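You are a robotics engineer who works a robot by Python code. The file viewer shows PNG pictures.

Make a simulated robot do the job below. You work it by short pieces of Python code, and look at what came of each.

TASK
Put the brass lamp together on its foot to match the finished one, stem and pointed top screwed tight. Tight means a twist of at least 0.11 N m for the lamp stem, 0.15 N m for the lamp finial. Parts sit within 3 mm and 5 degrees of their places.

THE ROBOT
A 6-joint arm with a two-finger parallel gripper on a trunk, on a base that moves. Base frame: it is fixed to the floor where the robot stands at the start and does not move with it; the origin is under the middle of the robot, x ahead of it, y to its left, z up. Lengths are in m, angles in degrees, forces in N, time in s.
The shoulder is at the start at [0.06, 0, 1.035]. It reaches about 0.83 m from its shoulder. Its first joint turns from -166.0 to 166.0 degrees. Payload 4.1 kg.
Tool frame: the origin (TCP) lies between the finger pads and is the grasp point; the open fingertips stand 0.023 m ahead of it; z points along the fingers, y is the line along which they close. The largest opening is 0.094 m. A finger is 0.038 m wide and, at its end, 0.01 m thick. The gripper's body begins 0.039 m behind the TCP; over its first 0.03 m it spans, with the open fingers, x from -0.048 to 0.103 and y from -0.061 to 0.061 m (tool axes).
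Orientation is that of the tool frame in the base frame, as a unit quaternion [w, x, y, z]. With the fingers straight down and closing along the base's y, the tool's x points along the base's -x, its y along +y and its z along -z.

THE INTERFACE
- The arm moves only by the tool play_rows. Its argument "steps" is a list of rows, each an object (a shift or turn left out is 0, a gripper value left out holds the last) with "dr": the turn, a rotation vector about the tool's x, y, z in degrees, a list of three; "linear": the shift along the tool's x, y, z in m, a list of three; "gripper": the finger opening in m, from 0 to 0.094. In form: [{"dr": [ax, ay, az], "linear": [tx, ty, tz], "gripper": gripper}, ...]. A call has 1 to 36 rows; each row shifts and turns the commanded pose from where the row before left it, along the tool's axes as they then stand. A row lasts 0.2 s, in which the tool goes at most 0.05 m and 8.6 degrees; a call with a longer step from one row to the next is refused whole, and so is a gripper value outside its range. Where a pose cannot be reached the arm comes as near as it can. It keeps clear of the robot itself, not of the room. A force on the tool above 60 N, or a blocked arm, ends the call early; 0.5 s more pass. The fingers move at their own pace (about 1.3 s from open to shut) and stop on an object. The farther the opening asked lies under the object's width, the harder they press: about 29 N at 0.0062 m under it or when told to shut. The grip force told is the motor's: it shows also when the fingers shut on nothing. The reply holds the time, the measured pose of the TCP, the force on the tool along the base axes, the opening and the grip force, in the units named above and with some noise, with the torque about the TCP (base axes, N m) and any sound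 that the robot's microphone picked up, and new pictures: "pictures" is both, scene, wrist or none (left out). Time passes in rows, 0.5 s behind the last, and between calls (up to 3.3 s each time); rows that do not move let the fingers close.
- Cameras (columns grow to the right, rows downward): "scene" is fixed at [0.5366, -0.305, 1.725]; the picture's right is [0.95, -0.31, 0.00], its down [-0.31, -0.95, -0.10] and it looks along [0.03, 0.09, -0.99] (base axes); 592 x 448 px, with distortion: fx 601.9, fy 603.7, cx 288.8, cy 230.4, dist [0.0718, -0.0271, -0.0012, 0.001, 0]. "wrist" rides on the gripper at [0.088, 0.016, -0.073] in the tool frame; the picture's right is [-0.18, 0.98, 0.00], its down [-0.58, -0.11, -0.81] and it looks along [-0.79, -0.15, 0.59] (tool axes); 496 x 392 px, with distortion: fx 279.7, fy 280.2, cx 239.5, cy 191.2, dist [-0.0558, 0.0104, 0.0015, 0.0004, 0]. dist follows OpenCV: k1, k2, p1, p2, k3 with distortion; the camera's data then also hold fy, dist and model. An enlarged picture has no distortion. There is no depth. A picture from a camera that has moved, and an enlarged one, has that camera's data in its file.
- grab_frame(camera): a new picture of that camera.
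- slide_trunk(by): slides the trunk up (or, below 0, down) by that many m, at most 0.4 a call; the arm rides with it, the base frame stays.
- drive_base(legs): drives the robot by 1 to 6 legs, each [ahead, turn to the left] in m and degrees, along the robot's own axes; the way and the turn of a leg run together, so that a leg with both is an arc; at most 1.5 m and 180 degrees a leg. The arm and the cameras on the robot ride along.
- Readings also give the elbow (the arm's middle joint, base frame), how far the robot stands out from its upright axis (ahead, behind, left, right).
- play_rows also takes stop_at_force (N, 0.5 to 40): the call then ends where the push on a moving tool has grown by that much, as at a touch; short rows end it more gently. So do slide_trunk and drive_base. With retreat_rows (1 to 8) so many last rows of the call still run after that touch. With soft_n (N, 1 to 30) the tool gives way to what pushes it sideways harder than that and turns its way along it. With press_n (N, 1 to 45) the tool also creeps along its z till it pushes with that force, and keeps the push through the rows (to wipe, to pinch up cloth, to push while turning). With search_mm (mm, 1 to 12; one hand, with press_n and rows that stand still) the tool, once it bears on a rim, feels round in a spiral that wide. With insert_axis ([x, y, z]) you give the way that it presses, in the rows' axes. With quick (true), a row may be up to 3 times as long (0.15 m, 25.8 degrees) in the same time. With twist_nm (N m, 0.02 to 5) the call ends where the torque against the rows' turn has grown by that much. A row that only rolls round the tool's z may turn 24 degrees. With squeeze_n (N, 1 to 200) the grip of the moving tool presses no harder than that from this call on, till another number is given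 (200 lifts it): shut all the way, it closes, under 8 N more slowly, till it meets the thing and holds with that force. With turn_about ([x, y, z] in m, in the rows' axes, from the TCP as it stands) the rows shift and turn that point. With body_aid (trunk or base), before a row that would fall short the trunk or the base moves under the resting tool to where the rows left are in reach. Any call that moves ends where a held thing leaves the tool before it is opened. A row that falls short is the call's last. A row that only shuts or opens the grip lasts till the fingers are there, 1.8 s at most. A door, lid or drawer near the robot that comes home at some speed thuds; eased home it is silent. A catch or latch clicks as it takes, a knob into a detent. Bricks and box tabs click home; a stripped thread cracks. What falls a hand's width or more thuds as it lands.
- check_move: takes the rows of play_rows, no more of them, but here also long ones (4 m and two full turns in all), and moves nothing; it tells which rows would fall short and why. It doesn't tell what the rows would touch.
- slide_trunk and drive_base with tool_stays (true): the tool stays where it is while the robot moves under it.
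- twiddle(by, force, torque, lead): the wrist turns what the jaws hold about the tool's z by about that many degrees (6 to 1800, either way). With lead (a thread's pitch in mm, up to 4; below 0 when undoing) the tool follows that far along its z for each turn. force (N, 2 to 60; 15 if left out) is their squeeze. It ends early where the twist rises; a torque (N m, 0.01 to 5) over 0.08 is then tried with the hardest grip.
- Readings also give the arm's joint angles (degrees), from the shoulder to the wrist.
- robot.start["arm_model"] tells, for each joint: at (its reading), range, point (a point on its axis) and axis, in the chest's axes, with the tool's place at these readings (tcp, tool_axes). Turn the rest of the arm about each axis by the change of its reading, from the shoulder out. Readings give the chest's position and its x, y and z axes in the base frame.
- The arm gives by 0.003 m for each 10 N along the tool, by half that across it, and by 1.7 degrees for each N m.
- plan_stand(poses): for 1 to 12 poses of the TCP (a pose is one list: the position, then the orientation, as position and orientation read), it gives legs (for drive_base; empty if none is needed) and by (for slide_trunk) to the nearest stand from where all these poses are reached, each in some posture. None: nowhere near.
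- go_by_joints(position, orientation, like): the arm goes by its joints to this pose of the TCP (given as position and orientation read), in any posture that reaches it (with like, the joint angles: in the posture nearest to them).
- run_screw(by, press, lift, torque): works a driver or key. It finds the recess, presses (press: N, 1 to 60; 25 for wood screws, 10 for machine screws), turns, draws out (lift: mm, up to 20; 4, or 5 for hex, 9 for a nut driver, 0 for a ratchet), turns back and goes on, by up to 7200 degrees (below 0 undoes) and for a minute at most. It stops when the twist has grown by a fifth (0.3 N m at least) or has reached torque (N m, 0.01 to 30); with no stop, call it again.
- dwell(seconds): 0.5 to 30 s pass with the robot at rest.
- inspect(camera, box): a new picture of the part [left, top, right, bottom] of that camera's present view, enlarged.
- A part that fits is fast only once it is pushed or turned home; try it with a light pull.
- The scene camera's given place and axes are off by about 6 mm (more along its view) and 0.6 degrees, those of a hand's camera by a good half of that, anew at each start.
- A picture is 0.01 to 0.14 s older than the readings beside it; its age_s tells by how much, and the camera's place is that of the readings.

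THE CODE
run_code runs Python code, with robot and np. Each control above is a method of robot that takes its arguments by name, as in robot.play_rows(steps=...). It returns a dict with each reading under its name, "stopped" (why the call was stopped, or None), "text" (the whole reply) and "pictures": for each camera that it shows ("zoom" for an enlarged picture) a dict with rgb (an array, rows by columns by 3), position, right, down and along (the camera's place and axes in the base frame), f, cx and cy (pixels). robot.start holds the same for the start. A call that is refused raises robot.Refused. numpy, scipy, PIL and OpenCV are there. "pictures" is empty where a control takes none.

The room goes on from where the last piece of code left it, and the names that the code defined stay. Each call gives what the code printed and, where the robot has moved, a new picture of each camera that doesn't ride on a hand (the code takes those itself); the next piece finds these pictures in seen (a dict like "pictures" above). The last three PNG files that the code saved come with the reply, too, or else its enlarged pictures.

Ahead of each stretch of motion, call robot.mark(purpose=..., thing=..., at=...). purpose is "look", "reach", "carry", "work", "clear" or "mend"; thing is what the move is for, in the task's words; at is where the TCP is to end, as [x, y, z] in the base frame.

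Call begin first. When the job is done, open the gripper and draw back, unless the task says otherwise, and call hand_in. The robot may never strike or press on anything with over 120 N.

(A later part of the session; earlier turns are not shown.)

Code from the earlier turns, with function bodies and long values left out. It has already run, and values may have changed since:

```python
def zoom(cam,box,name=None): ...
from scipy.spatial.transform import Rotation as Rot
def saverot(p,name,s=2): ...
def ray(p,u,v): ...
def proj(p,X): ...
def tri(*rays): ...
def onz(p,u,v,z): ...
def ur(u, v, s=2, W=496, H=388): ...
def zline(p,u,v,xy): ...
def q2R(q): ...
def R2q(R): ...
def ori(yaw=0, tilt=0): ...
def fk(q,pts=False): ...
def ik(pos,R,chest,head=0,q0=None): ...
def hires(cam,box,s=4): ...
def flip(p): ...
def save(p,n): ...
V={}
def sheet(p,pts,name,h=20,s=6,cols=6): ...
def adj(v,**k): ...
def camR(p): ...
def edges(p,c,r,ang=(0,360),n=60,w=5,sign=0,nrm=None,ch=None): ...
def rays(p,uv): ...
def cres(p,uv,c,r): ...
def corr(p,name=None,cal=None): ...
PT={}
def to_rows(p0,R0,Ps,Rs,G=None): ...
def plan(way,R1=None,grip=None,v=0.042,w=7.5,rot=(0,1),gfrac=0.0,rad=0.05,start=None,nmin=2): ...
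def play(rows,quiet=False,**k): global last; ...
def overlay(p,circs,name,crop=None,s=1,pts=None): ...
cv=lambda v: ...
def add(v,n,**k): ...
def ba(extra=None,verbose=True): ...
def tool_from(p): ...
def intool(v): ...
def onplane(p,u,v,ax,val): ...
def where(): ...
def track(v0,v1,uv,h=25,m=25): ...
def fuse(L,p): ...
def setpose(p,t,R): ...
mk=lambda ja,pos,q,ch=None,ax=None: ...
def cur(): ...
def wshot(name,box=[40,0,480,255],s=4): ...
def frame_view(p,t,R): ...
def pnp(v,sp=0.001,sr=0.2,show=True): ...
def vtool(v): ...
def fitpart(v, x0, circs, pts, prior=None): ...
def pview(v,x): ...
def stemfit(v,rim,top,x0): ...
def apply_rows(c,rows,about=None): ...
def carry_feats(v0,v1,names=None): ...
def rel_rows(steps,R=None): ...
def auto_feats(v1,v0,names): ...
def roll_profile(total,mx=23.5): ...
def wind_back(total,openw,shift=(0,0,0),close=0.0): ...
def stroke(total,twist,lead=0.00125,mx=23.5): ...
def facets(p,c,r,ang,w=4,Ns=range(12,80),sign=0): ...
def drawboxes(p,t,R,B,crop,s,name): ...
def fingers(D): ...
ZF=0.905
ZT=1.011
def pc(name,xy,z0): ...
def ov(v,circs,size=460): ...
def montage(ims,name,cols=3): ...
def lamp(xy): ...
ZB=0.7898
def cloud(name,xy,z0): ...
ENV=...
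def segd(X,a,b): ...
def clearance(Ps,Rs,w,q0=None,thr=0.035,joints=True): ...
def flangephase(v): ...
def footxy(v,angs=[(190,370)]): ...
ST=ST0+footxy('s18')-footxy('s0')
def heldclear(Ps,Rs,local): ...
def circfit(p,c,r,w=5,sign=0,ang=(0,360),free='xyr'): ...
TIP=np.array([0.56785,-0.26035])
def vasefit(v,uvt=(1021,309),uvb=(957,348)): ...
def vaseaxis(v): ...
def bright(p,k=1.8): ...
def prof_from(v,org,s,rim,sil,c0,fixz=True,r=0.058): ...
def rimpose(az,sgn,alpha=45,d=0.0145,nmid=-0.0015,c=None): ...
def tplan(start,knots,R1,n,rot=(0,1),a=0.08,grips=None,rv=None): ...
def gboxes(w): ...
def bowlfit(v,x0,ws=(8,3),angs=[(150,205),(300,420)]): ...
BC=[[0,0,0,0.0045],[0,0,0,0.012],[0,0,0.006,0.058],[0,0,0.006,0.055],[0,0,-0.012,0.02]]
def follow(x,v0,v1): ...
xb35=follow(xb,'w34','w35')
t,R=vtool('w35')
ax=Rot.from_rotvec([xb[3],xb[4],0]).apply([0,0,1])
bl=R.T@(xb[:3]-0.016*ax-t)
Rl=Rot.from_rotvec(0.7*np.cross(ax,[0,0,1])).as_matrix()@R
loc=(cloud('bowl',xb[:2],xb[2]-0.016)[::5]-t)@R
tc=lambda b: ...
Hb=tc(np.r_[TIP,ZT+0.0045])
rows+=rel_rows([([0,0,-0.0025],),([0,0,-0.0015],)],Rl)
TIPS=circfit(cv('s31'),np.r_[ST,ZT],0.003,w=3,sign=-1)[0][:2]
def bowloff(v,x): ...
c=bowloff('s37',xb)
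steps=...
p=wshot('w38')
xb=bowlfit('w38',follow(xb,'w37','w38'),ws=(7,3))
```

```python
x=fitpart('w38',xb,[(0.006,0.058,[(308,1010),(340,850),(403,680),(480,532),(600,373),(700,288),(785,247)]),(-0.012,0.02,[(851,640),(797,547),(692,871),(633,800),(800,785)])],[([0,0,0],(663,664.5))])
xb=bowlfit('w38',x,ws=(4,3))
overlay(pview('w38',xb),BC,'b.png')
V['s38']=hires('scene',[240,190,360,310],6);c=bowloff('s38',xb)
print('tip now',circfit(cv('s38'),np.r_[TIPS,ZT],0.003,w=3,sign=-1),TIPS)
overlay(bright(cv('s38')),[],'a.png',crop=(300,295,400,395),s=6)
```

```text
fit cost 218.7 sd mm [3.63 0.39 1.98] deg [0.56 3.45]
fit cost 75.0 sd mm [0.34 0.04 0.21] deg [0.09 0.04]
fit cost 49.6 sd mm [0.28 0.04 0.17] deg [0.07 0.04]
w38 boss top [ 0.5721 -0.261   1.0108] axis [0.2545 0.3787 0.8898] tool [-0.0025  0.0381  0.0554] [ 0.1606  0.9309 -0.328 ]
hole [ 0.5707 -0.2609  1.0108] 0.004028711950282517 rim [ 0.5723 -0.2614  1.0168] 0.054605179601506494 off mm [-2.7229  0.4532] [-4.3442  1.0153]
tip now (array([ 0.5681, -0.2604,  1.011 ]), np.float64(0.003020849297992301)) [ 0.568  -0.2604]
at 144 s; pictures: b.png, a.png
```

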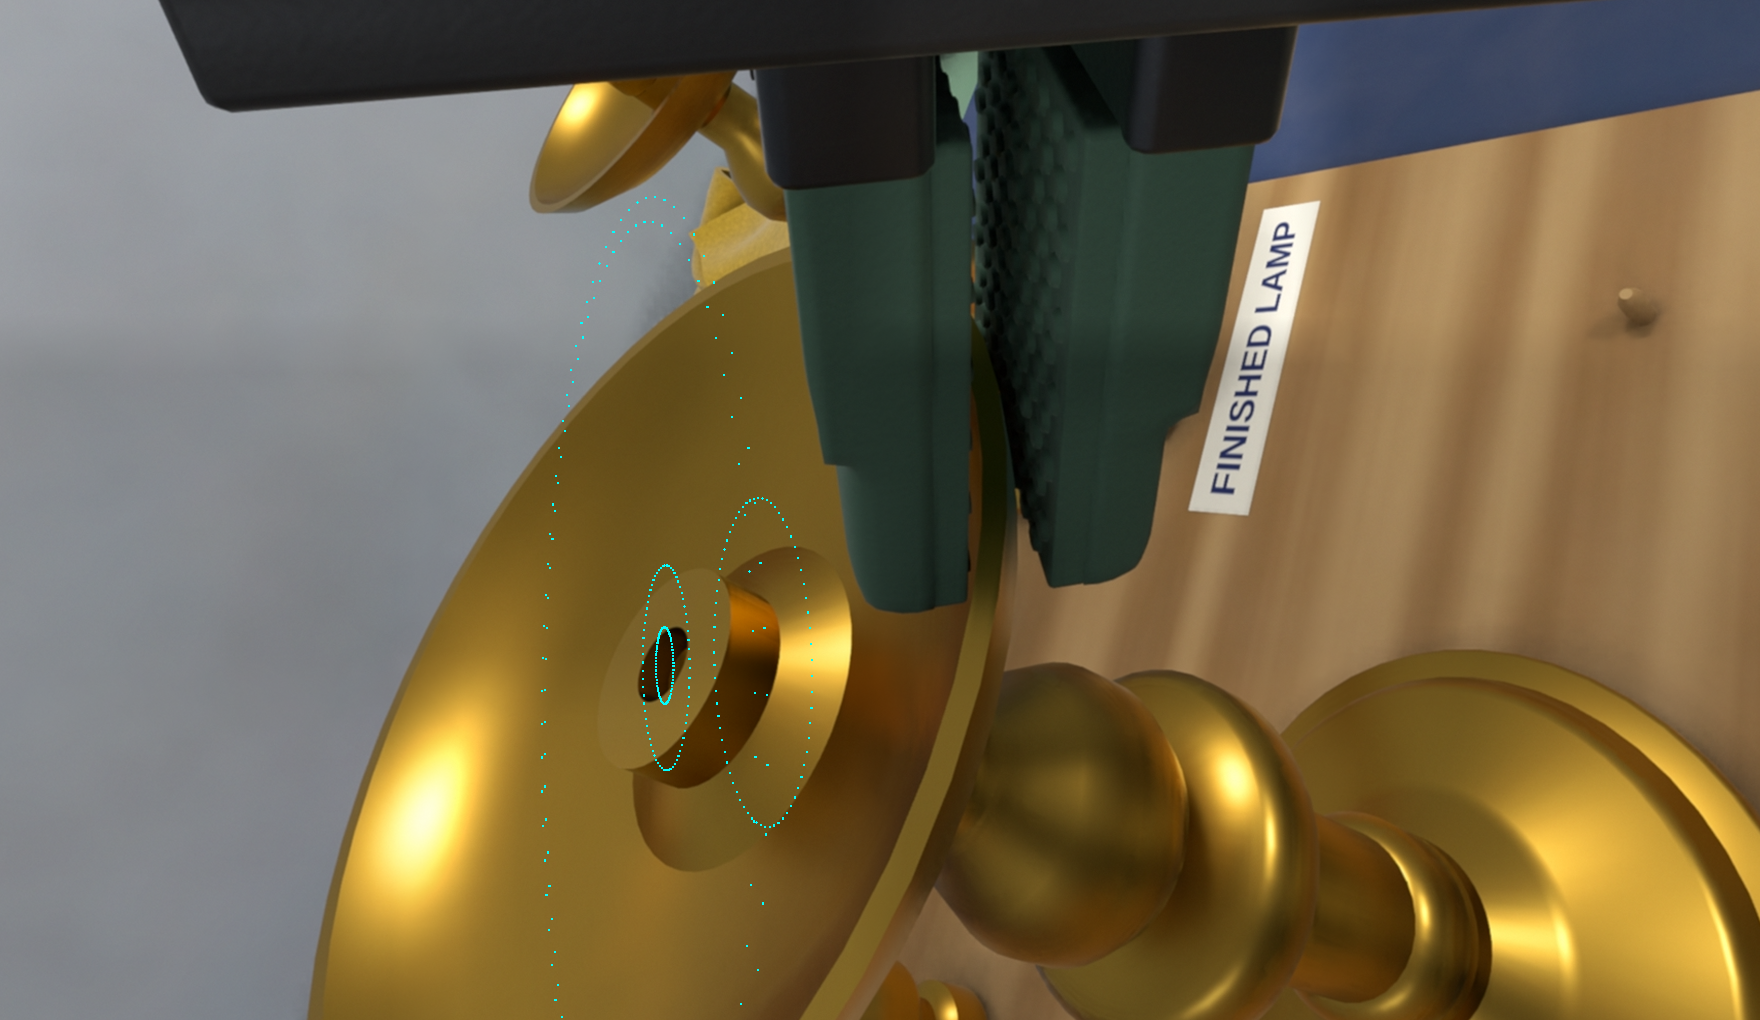

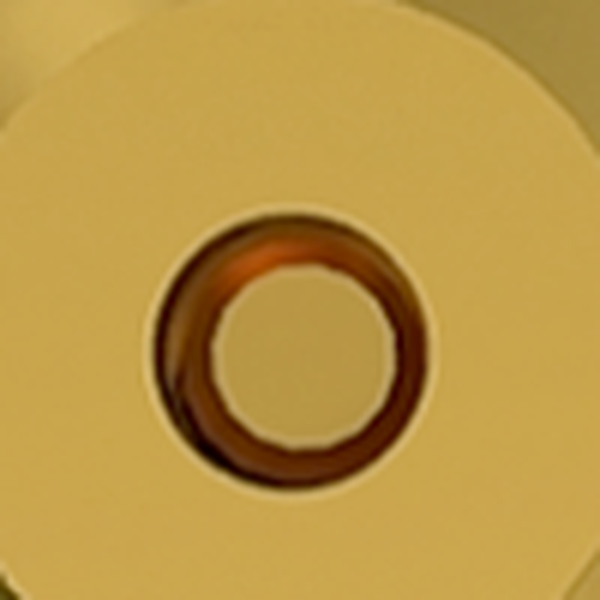

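```python
x=fitpart('w38',np.r_[0.5679,-0.2603,1.0126,0.035,-0.05],[(0.006,0.058,[(308,1010),(340,850),(403,680),(480,532),(600,373),(700,288),(785,247)]),(-0.012,0.02,[(851,640),(797,547),(692,871),(633,800)])],[([0,0,0],(663,664.5))],prior=lambda x:(x[3:]-[0.035,-0.05])/0.02)
print(x)
xb=bowlfit('w38',x,ws=(4,3))
overlay(pview('w38',xb),BC,'b.png')
c=bowloff('s38',xb)
```

```text
fit cost 14.6 sd mm [0.15 0.04 0.1 ] deg [0.09 0.1 ]
[ 0.5687 -0.2607  1.0129  0.0364 -0.061 ]
fit cost 14.7 sd mm [0.18 0.04 0.11] deg [0.05 0.07]
fit cost 4.7 sd mm [0.17 0.03 0.1 ] deg [0.05 0.06]
w38 boss top [ 0.5683 -0.2607  1.0132] axis [-0.0542 -0.0433  0.9976] tool [-0.0001  0.0377  0.0516] [-0.0106  0.6575 -0.7534]
hole [ 0.5676 -0.2602  1.0132] 0.004560800968970419 rim [ 0.5676 -0.2603  1.0192] 0.05501461329422917 off mm [ 0.3609 -0.1655] [ 0.4329 -0.1109]
at 144 s; pictures: b.png
```

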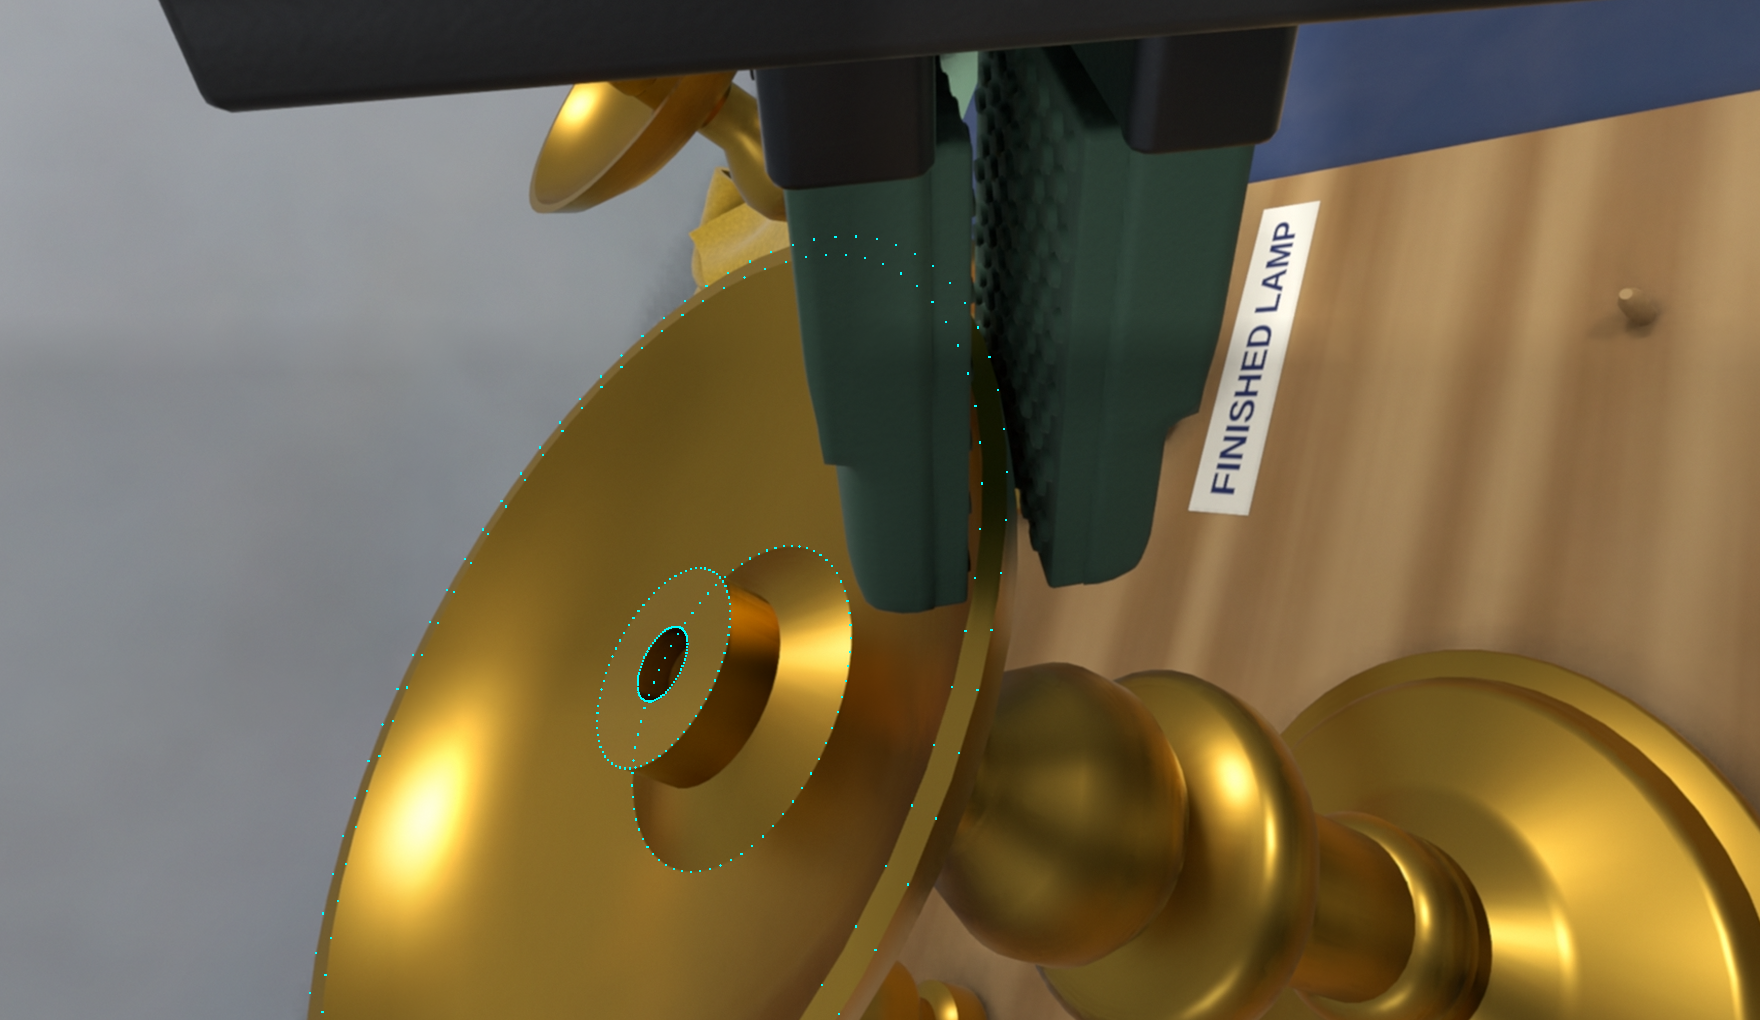

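```python
t,R=vtool('w38');ax=Rot.from_rotvec([xb[3],xb[4],0]).apply([0,0,1]);bl=R.T@(xb[:3]-0.016*ax-t)
w=np.degrees(np.cross(ax,[0,0,1]));print(w,bl)
robot.mark(purpose='mend',thing='lamp bowl',at=[float(x) for x in t+[0,0,0.004]])
steps=[(np.array([-0.0006,-0.00095,0.0012])*f,w*f) for f in (0.3,0.45,0.25)]+[([0,0,-0.0005],),([0,0,0],)]
play(rel_rows(steps),turn_about=[float(x) for x in bl]);where()
p=wshot('w39');xb=bowlfit('w39',follow(xb,'w38','w39'),ws=(7,4,3));overlay(pview('w39',xb),BC,'b.png')
V['s39']=hires('scene',[240,190,360,310],6);c=bowloff('s39',xb)
overlay(bright(cv('s39')),[],'a.png',crop=(300,295,400,395),s=6)
```

```text
[-2.4829  3.1039  0.    ] [0.     0.0272 0.0637]
clock: 144.6
position: [0.5171, -0.2962, 1.0284]
orientation: [0.169, 0.431, 0.83, 0.31]
wrist_force: [0.1, 0.4, -2.8]
ft_torque: [-0.04, 0.15, -0.01]
width: 0.0068
grasp_force: 28.9
joint angles: [57.4, 17.6, 0.0, 106.7, 46.4, 65.8, -26.4]
joints allow a turn about the tool's z of: [190.0, -140.0]
chest position: [0.1306, -0.001, 1.0341]
TCP [ 0.5174 -0.2963  1.0283] z-axis [ 0.548   0.3687 -0.7509] yaw -54.45
fit cost 19.9 sd mm [0.18 0.04 0.12] deg [0.05 0.07]
fit cost 5.4 sd mm [0.16 0.04 0.11] deg [0.05 0.06]
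fit cost 4.9 sd mm [0.16 0.04 0.11] deg [0.05 0.06]
w39 boss top [ 0.5688 -0.2609  1.0143] axis [-0.0022  0.0027  1.    ] tool [-0.0001  0.0376  0.0517] [-0.0105  0.6601 -0.7511]
hole [ 0.5688 -0.2605  1.0143] 0.004555704623052548 rim [ 0.5688 -0.2605  1.0203] 0.05495592584565765 off mm [-0.8138  0.0665] [-0.7847  0.0621]
at 145 s; pictures: scene, b.png, a.png
```

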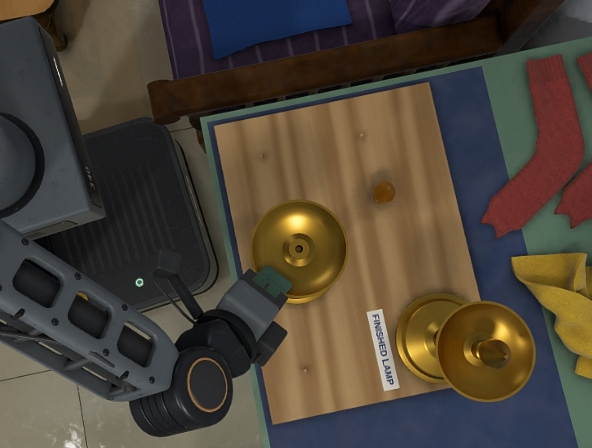

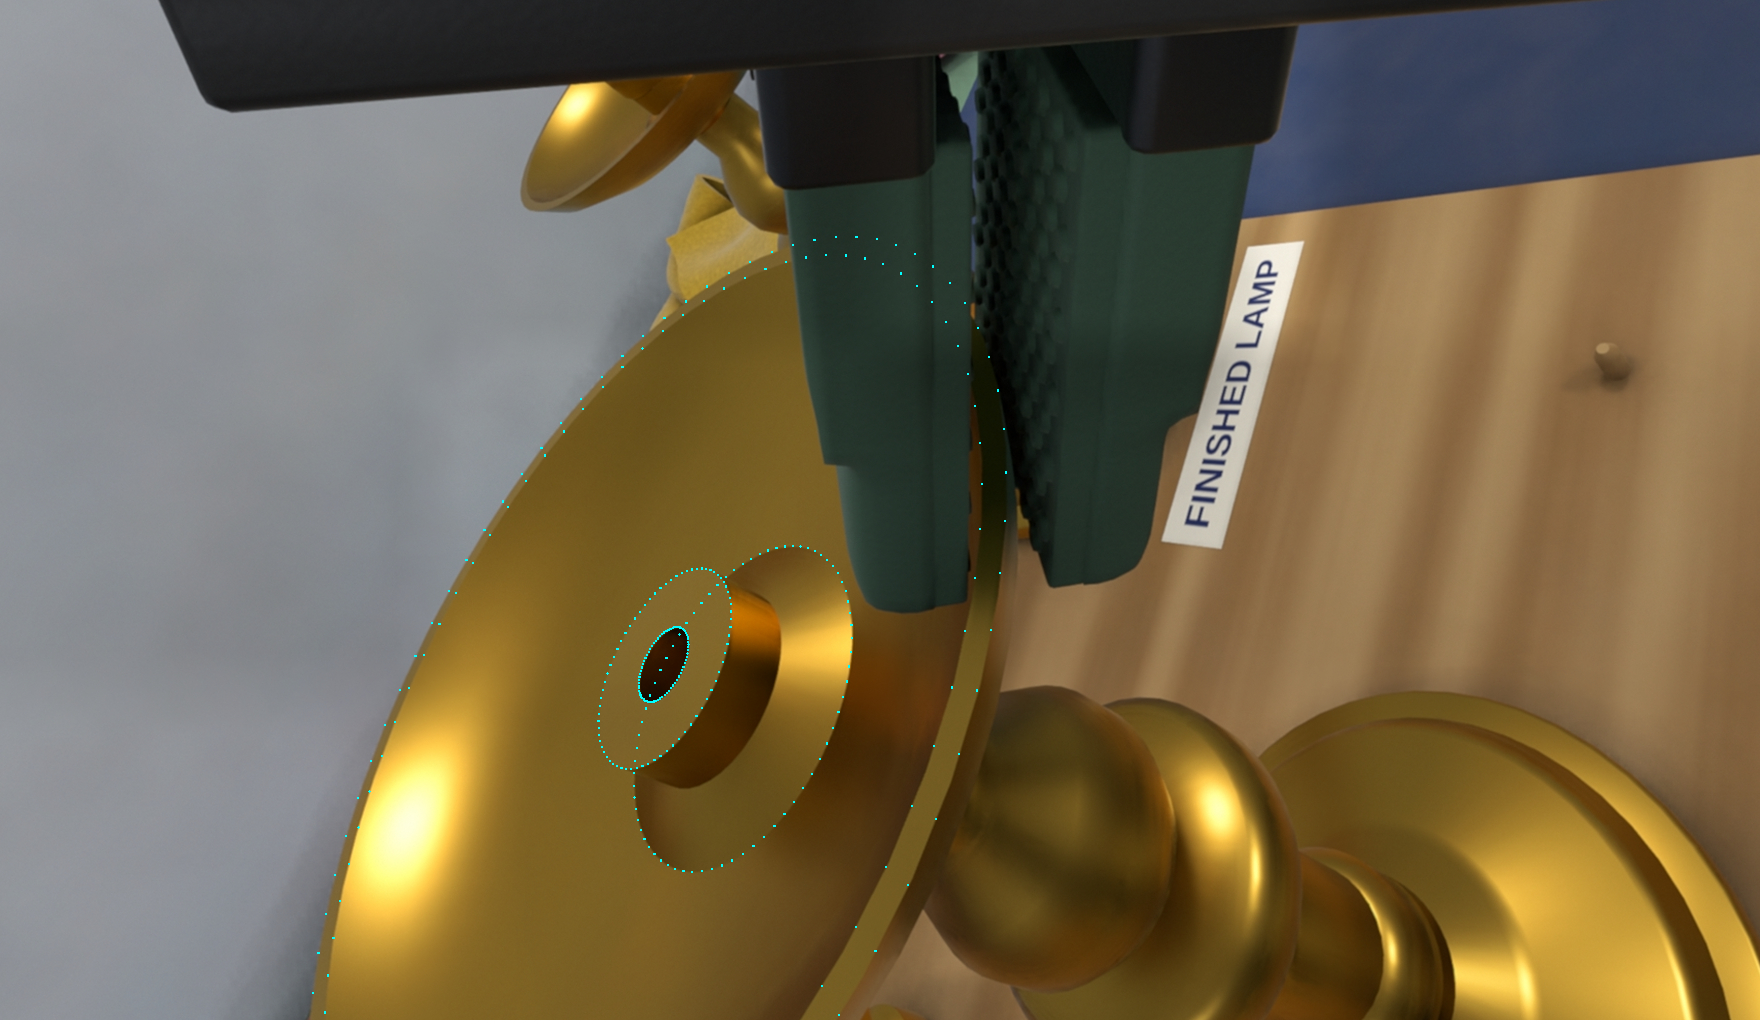

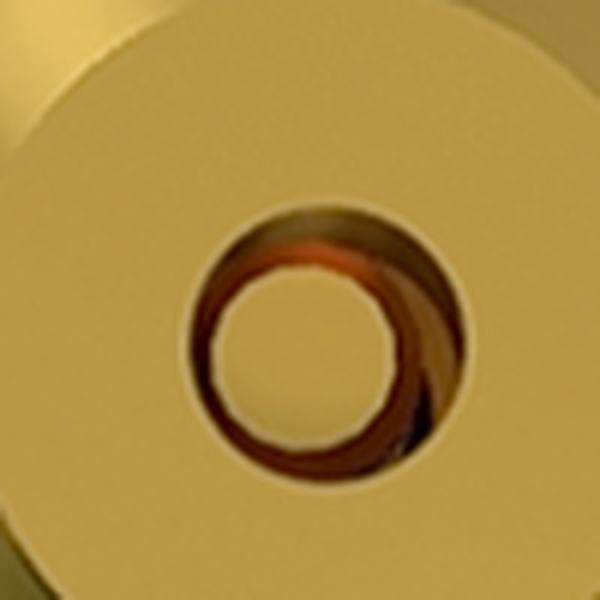

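```python
robot.mark(purpose='carry',thing='lamp bowl',at=[float(x) for x in cur()[0]+[0,0,-0.017]])
play(rel_rows([([-0.0008,-0.0001,-0.0005],),([0,0,-0.001],),([0,0,-0.0015],)]));where()
p=wshot('w40');xb=bowlfit('w40',follow(xb,'w39','w40'),ws=(9,4,3));overlay(pview('w40',xb),BC,'b.png')
V['s40']=hires('scene',[240,190,360,310],6);c=bowloff('s40',xb)
overlay(bright(cv('s40')),[],'a.png',crop=(300,295,400,395),s=6)
```

```text
clock: 145.8
position: [0.517, -0.2955, 1.025]
orientation: [0.168, 0.432, 0.829, 0.313]
wrist_force: [-1.1, 0.4, 0.0]
ft_torque: [0.01, -0.03, 0.06]
width: 0.0068
grasp_force: 29.3
joint angles: [57.5, 17.9, 0.0, 106.9, 46.5, 65.8, -26.6]
joints allow a turn about the tool's z of: [190.0, -140.0]
chest position: [0.1305, -0.0008, 1.0342]
TCP [ 0.5167 -0.2956  1.0252] z-axis [ 0.5474  0.3731 -0.7491] yaw -54.75
fit cost 42.6 sd mm [0.18 0.04 0.12] deg [0.06 0.07]
fit cost 5.0 sd mm [0.16 0.04 0.11] deg [0.05 0.06]
fit cost 4.3 sd mm [0.16 0.04 0.11] deg [0.05 0.06]
w40 boss top [ 0.5681 -0.2602  1.0116] axis [-0.0055 -0.0066  1.    ] tool [-0.0001  0.0378  0.0515] [-0.0107  0.6561 -0.7546]
hole [ 0.5673 -0.2601  1.0116] 0.004551142163764097 rim [ 0.5673 -0.2601  1.0176] 0.054990978028888846 off mm [ 0.7022 -0.2841] [ 0.7134 -0.2646]
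at 146 s; pictures: scene, b.png, a.png
```

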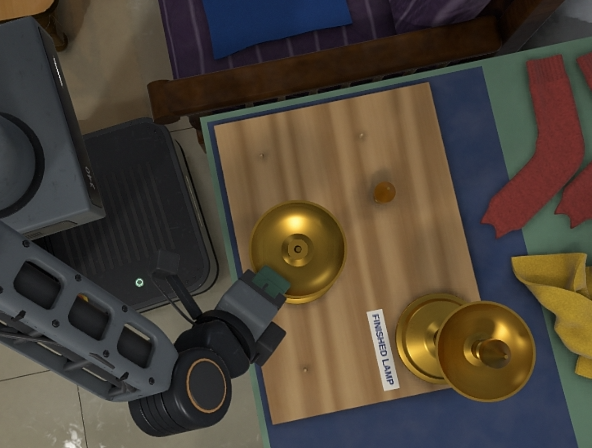

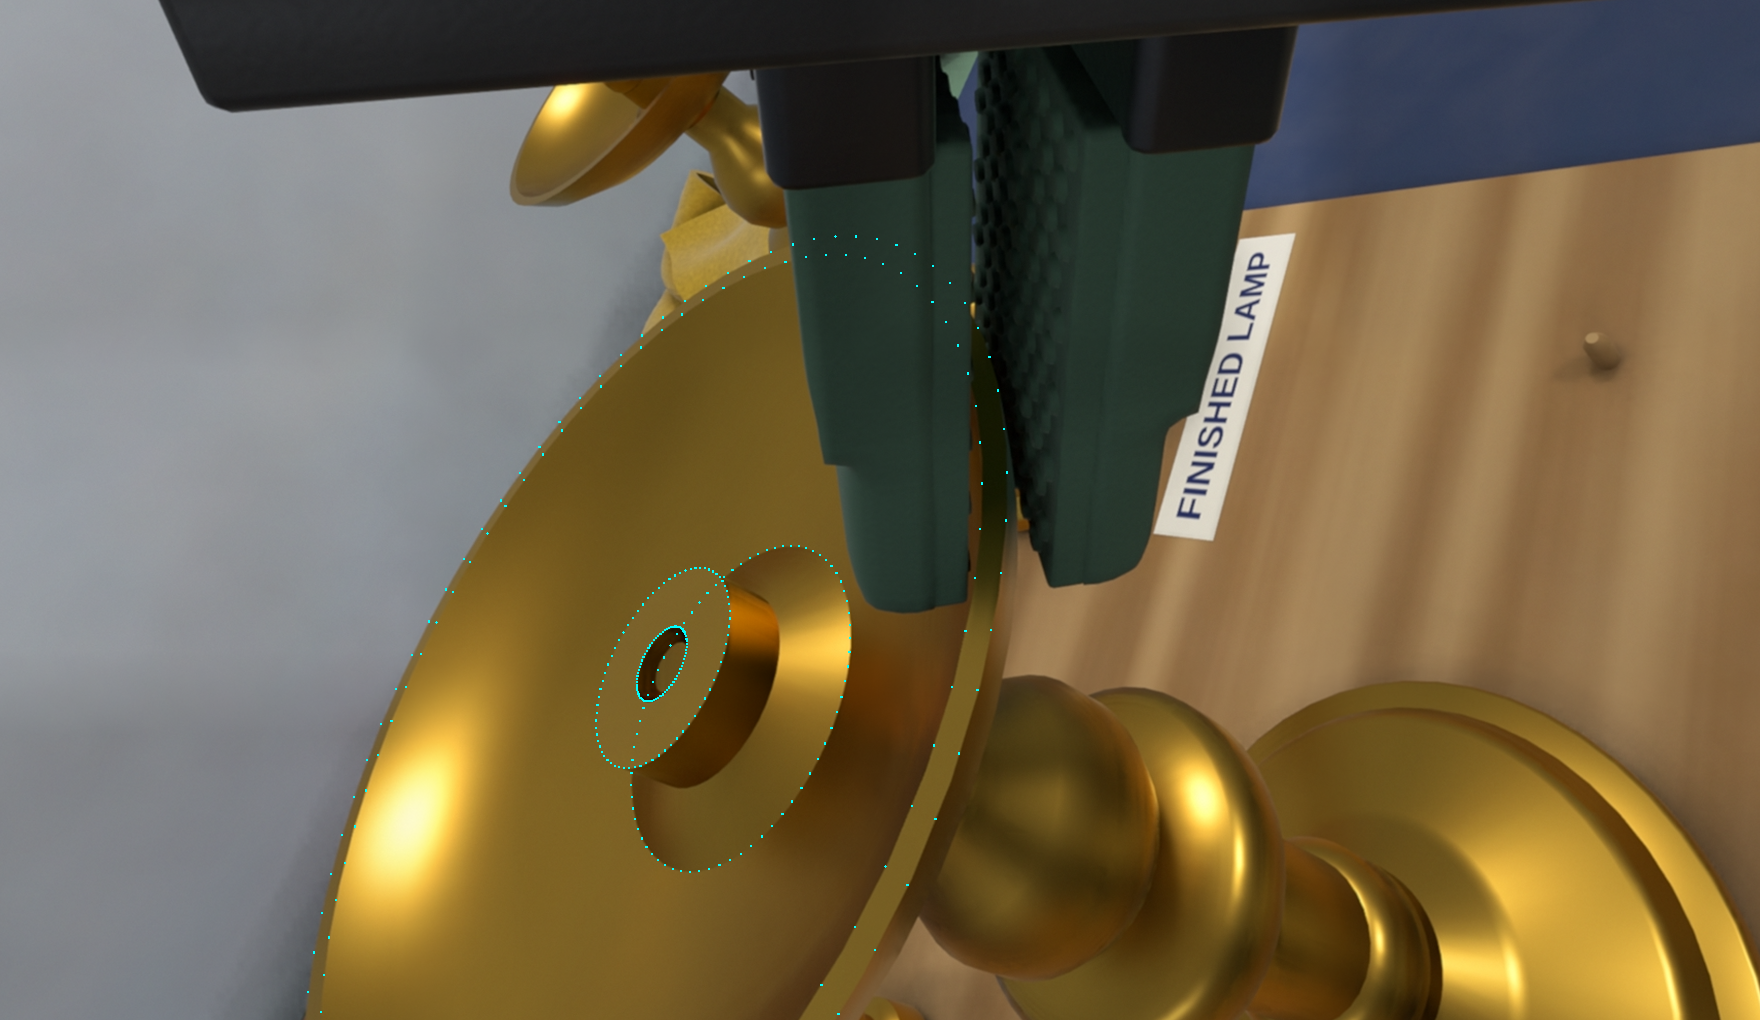

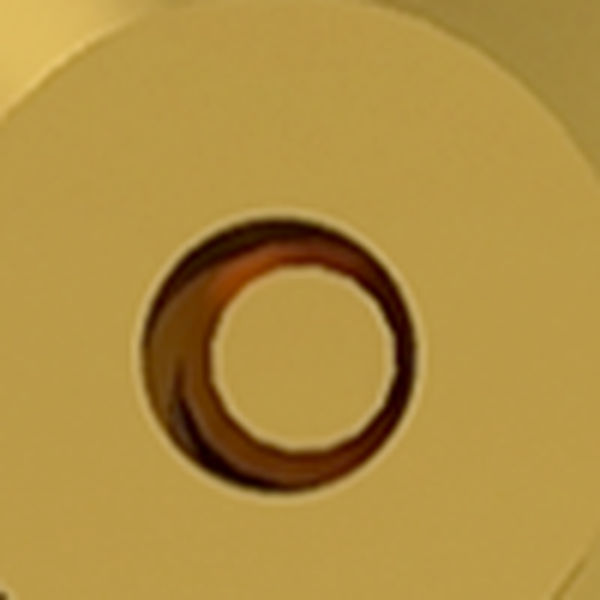

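```python
steps=[([0.0003,-0.0002,-0.0002],),([0.0003,-0.0002,-0.0003],),([0,0,-0.0005],),([0,0,-0.001],),([0,0,-0.002],)]+[([0,0,-0.003],)]*3+[([0,0,-0.0015],)]*4
play(rel_rows(steps),stop_at_force=3.5);where()
p=wshot('w41');xb=bowlfit('w41',follow(xb,'w40','w41'),ws=(9,4,3));overlay(pview('w41',xb),BC,'b.png')
V['s41']=hires('scene',[240,190,360,310],6)
overlay(bright(cv('s41')),[],'a.png',crop=(300,295,400,395),s=6)
```

```text
clock: 147.5
position: [0.5164, -0.2966, 1.0243]
orientation: [0.166, 0.433, 0.83, 0.311]
wrist_force: [0.0, 0.2, -1.8]
ft_torque: [-0.08, 0.17, -0.02]
width: 0.0068
grasp_force: 28.9
joint angles: [57.5, 18.1, 0.0, 106.9, 46.4, 65.6, -26.7]
joints allow a turn about the tool's z of: [190.0, -140.0]
chest position: [0.1306, -0.001, 1.0341]
stopped in row 6: the force on the tool changed by as much as was asked; the commanded pose now lies on the row's line, as far along as the tool got
TCP [ 0.5167 -0.2966  1.0236] z-axis [ 0.5451  0.3723 -0.7512] yaw -54.75
fit cost 26.4 sd mm [0.17 0.04 0.12] deg [0.05 0.07]
fit cost 5.3 sd mm [0.16 0.04 0.11] deg [0.05 0.06]
fit cost 4.0 sd mm [0.16 0.04 0.11] deg [0.05 0.06]
w41 boss top [ 0.568  -0.2611  1.0098] axis [-0.0029 -0.0048  1.    ] tool [-0.0001  0.0378  0.0515] [-0.0102  0.6562 -0.7545]
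at 147 s; pictures: scene, b.png, a.png
```

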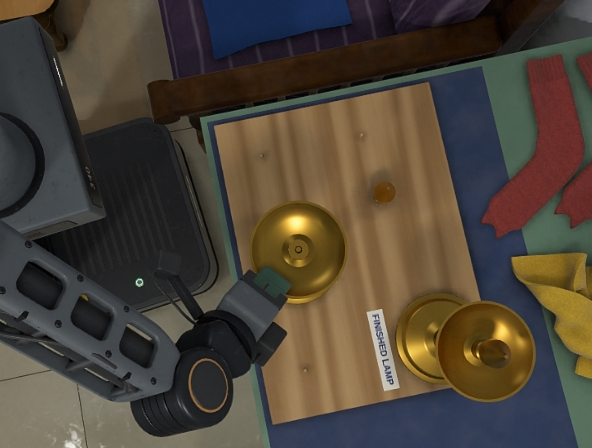

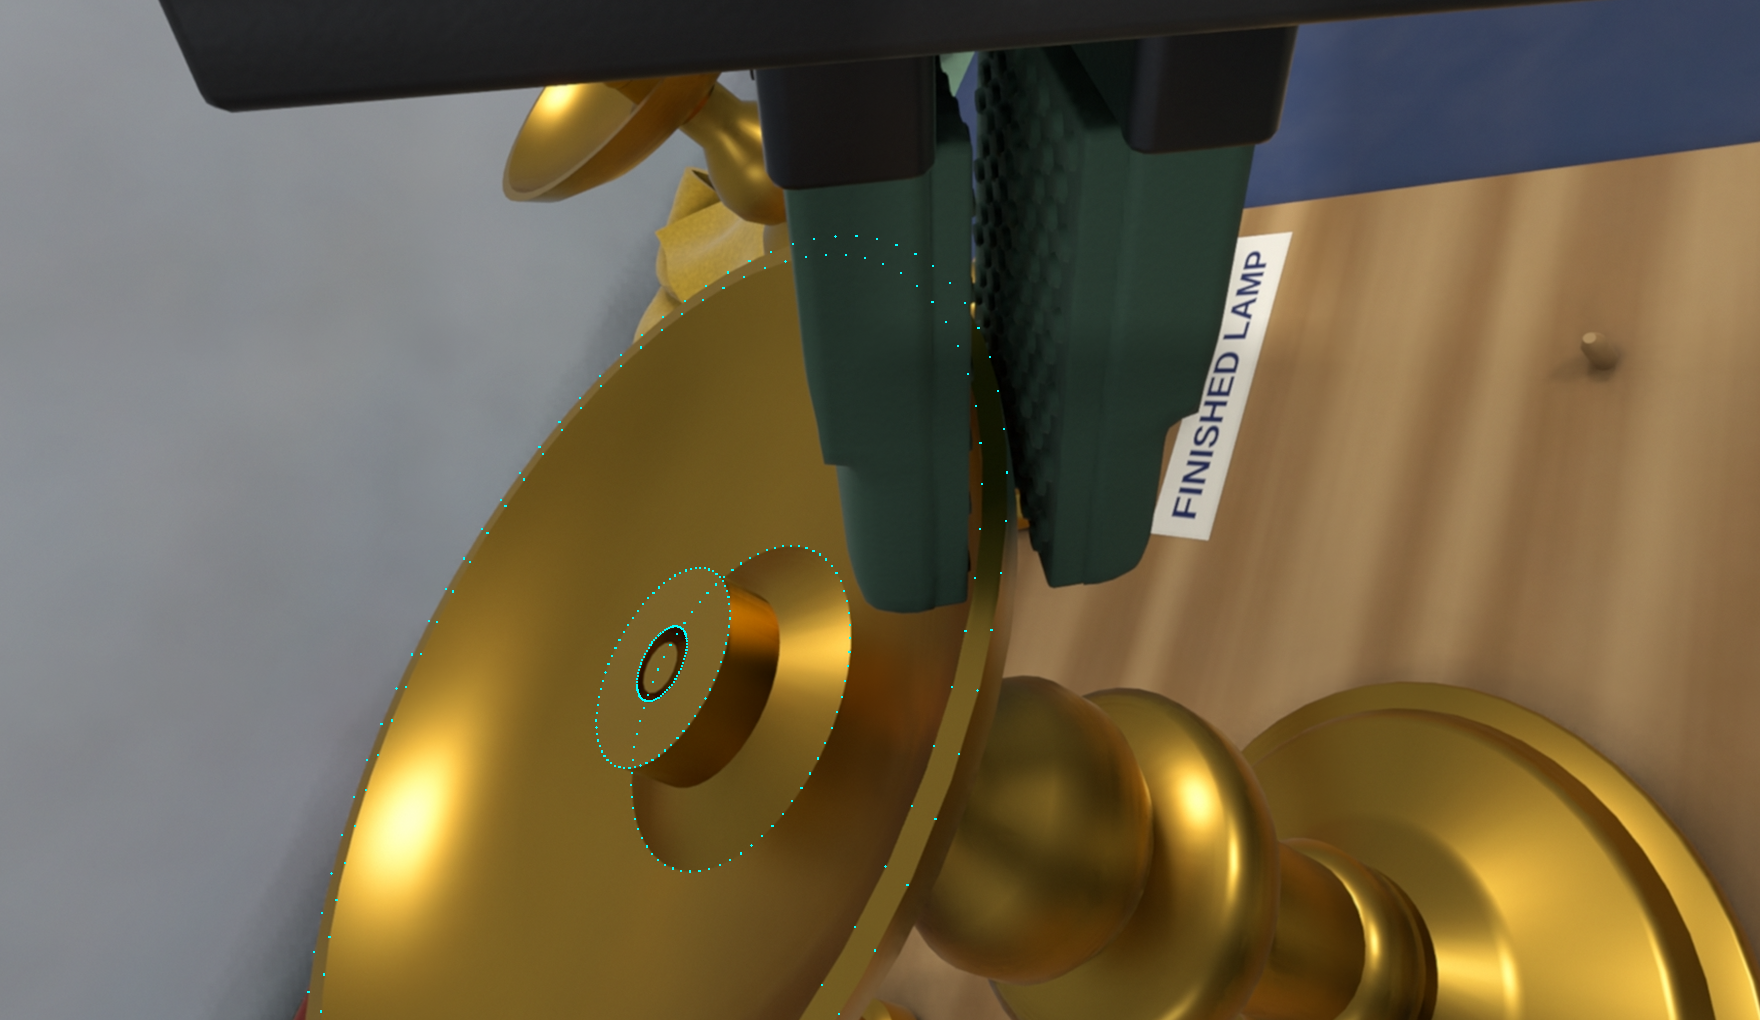

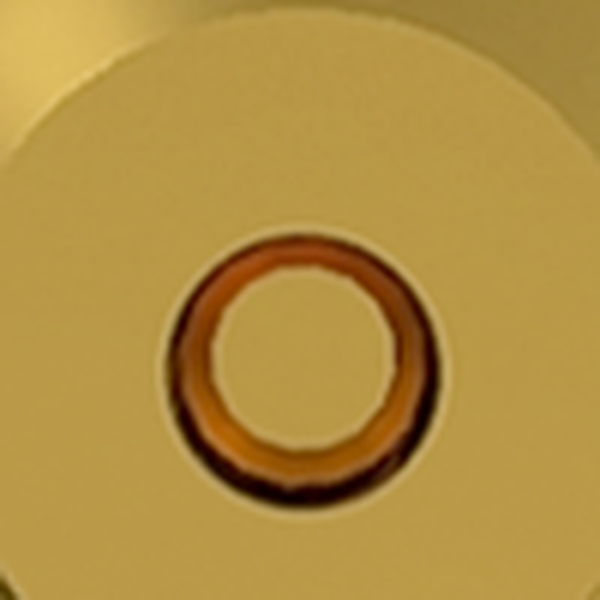

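```python
steps=[([0.0001,0.0002,-0.0005],),([0,0.0001,-0.001],),([0,0,-0.0015],)]+[([0,0,-0.002],)]*5+[([0,0,-0.0015],)]*5
play(rel_rows(steps),stop_at_force=6.5);where()
p=wshot('w42');xb=bowlfit('w42',follow(xb,'w41','w42'),ws=(9,4,3));overlay(pview('w42',xb),BC,'b.png')
V['s42']=hires('scene',[240,190,360,310],6)
overlay(bright(cv('s42')),[],'a.png',crop=(300,305,400,405),s=6)
```

```text
clock: 150.4
position: [0.5172, -0.2955, 1.0091]
orientation: [0.169, 0.431, 0.829, 0.313]
wrist_force: [0.2, -0.9, -2.8]
ft_torque: [-0.08, 0.09, -0.03]
width: 0.0068
grasp_force: 29.6
joint angles: [57.6, 19.4, 0.0, 108.0, 47.6, 64.1, -28.9]
joints allow a turn about the tool's z of: [200.0, -140.0]
chest position: [0.1305, -0.001, 1.0341]
stopped in row 12: the force on the tool changed by as much as was asked; the commanded pose now lies on the row's line, as far along as the tool got
TCP [ 0.5166 -0.2959  1.009 ] z-axis [ 0.5501  0.3735 -0.7469] yaw -54.65
fit cost 54.9 sd mm [0.19 0.04 0.13] deg [0.06 0.07]
fit cost 13.1 sd mm [0.17 0.04 0.12] deg [0.05 0.06]
fit cost 8.8 sd mm [0.17 0.04 0.11] deg [0.05 0.06]
w42 boss top [ 0.568  -0.2604  0.9961] axis [-0.0163 -0.0112  0.9998] tool [-0.0001  0.038   0.0512] [-0.0101  0.6499 -0.76  ]
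at 150 s; pictures: scene, b.png, a.png
```

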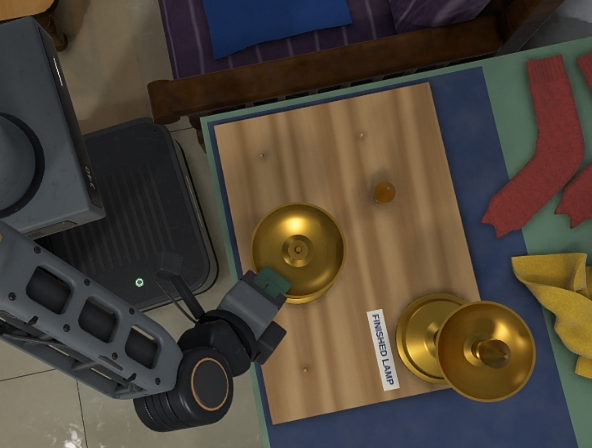

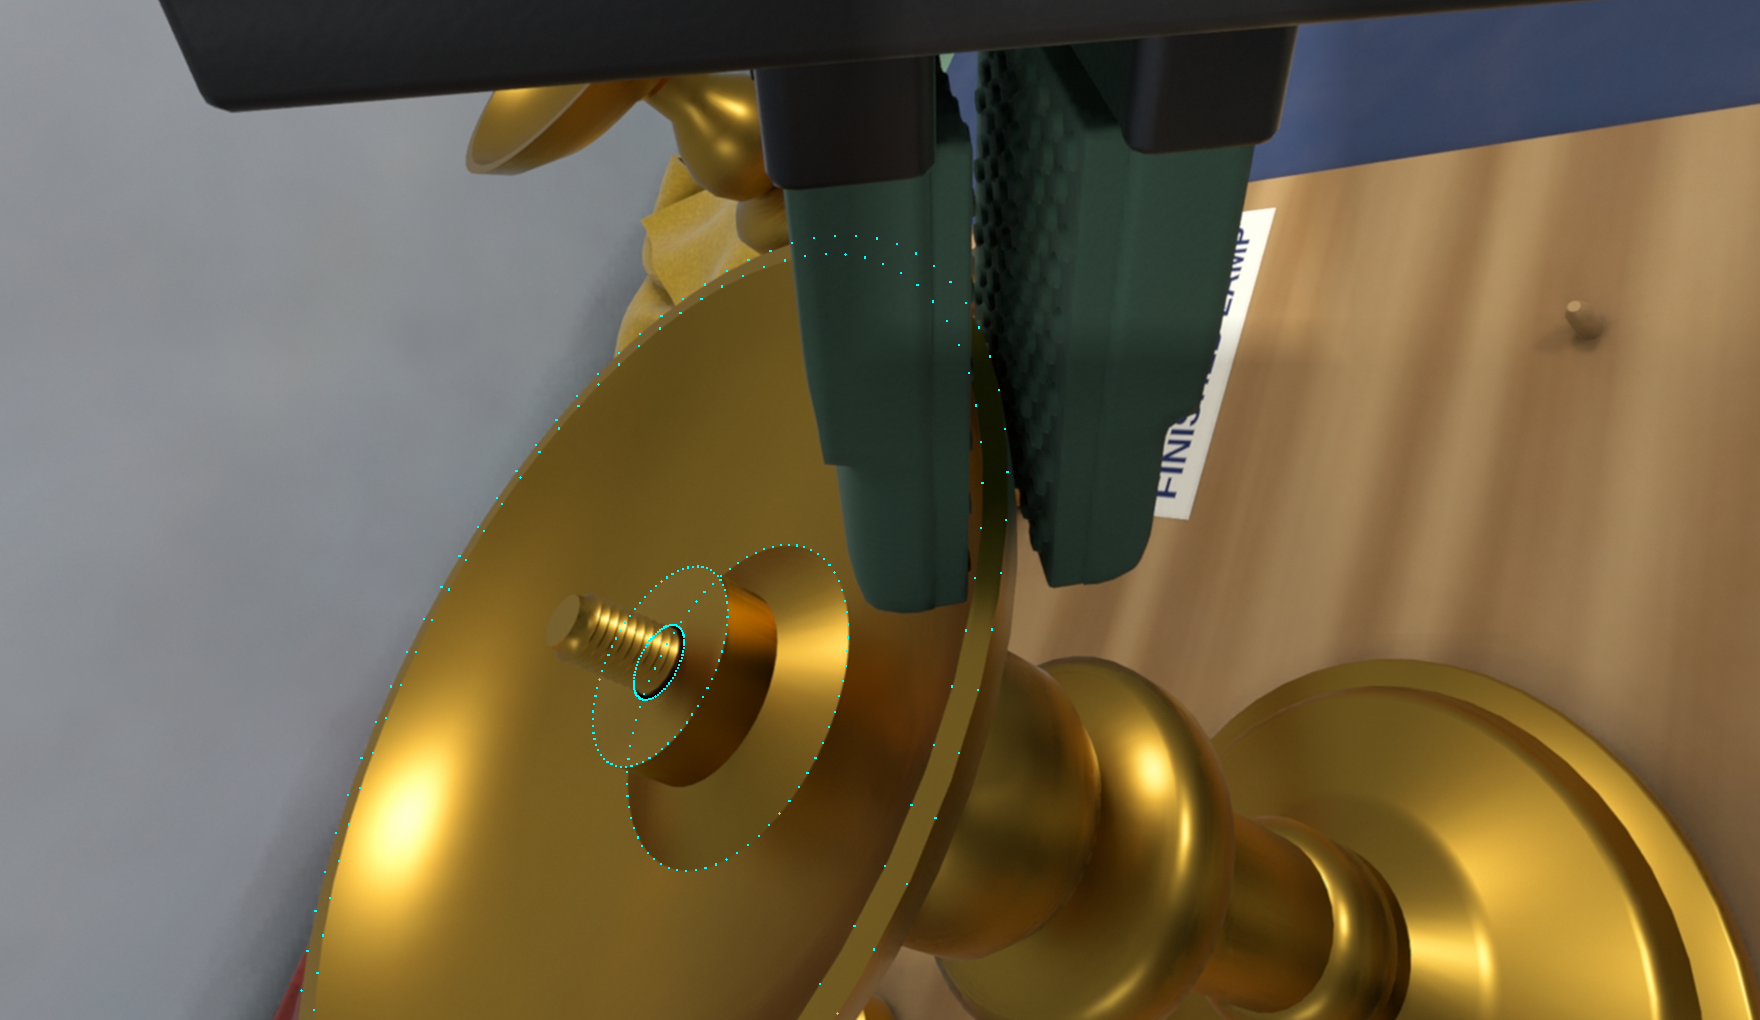

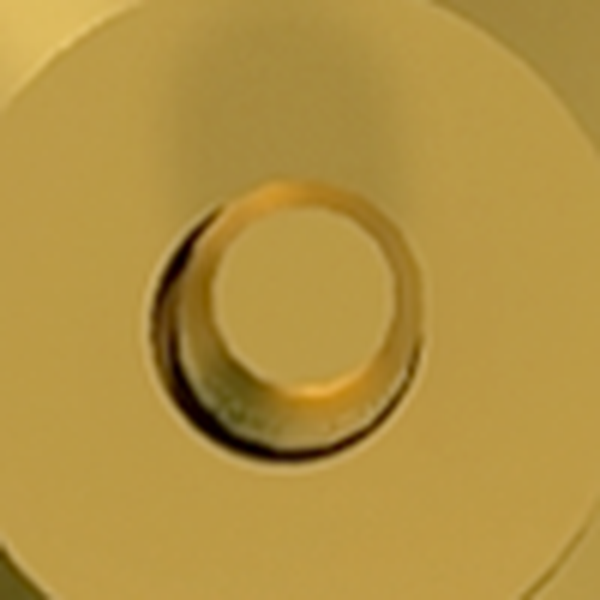

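```python
ENV['bowl']=cloud('bowl',ST,ZF+0.0755)
FX=PT['fintip'][:2];Rf=ori(-55,0);Gf=np.r_[FX,ZB+0.046]
t,R=cur()
rows=plan([t-0.06*R[:,2]+[0,0,0.01],[0.60,-0.225,1.09],Gf+[-0.002,0.002,0.21],Gf],Rf,v=0.04,start=(t,R),rad=[0.03,0.05,0.07],rot=(0.1,0.55))
for i,r in enumerate(rows): r['gripper']=0.02 if i<2 else 0.048
print(len(rows));q=clearance(plan.Ps,plan.Rs,[r['gripper'] for r in rows],thr=0.06);print(robot.check_move(steps=rows)['text'])
clearance(plan.Ps[3:],plan.Rs[3:],0.048,thr=0.06)
```

```text
16
{'board': (0.023, 'tL', 15), 'rod': (0.0338, 'tL', 0), 'finial': (0.0085, 'tL', 14), 'vase': (0.0389, 'tL', 0), 'bowl': (0.0077, 'tR', 0)}
end joints [21.2 55.7  0.  70.   0.  54.3 33.9] max step [ 7.7  7.6  0.   9.8  8.8  4.8 11.5]
every row is in reach
{'board': (0.023, 'tL', 12), 'rod': (0.041, 'tR', 1), 'finial': (0.0085, 'tL', 11), 'bowl': (0.0342, 'tR', 0)}
end joints [21.2 55.7  0.  70.   0.  54.3 33.9] max step [ 7.7  7.6  0.   9.8  8.8  4.8 11.5]
at 150 s; pictures: scene
```

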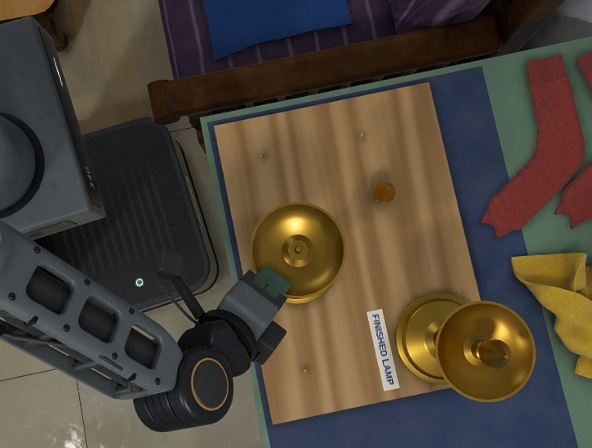

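```python
rows=plan([t-0.058*R[:,2],[0.525,-0.285,1.10],Gf+[-0.015,0.002,0.24],Gf+[0,0,0.10],Gf+[0,0,0.022]],Rf,v=0.04,start=(t,R),rad=[0.025,0.04,0.08,0.03],rot=(0.12,0.58))
for i,r in enumerate(rows): r['gripper']=0.02 if i<5 else 0.048
clearance(plan.Ps[2:],plan.Rs[2:],[r['gripper'] for r in rows[2:]],thr=0.06)
robot.mark(purpose='clear',thing='lamp bowl',at=[float(x) for x in t])
play([dict(gripper=0.02)],quiet=True)
p=wshot('w43');xb=bowlfit('w43',np.r_[xb[:3],0,0],ws=(9,4,3))
V['s43']=hires('scene',[240,190,360,310],6);bowloff('s43',xb)
robot.mark(purpose='reach',thing='lamp finial',at=[float(x) for x in Gf])
play(rows+[{}]);where();print(Gf)
p=wshot('w44');overlay(cv('w44'),pc('finial',FX,ZB-0.0006),'a.png')
V['s44']=hires('scene',[240,190,360,310],6);save(V['s44'],'b.png')
```

```text
{'board': (0.045, 'tL', 13), 'rod': (0.0473, 'tR', 3), 'finial': (0.0085, 'tL', 13), 'bowl': (0.0439, 'tR', 0)}
end joints [21.2 53.5  0.  70.1  0.  56.4 33.9] max step [ 7.2  6.9  0.   8.5  8.2  4.4 10.5]
fit cost 58.6 sd mm [0.2  0.05 0.14] deg [0.06 0.07]
fit cost 19.0 sd mm [0.19 0.04 0.13] deg [0.05 0.07]
fit cost 8.6 sd mm [0.18 0.04 0.12] deg [0.05 0.07]
w43 boss top [ 0.5686 -0.2595  0.9958] axis [ 0.0014 -0.001   1.    ] tool [-0.0004  0.0385  0.0505] [-0.0107  0.6553 -0.7553]
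hole [ 0.5681 -0.2597  0.9958] 0.004606113721543071 rim [ 0.568  -0.2597  1.0018] 0.054952945863770565 off mm [-0.0925 -0.6934] [-0.0486 -0.6889]
clock: 154.9
position: [0.7259, -0.2079, 0.8563]
orientation: [-0.003, 0.461, 0.887, -0.001]
wrist_force: [0.0, -0.5, 1.0]
ft_torque: [-0.01, 0.01, 0.03]
width: 0.0478
grasp_force: 0.1
joint angles: [21.1, 53.8, 0.0, 69.8, -0.2, 56.7, 34.0]
joints allow a turn about the tool's z of: [130.0, -200.0]
chest position: [0.1304, -0.0008, 1.0341]
TCP [ 0.7248 -0.2084  0.8564] z-axis [-0.0058 -0.0002 -1.    ] yaw -55.04
[ 0.725  -0.2074  0.8358]
at 155 s; pictures: scene, a.png, b.png
```

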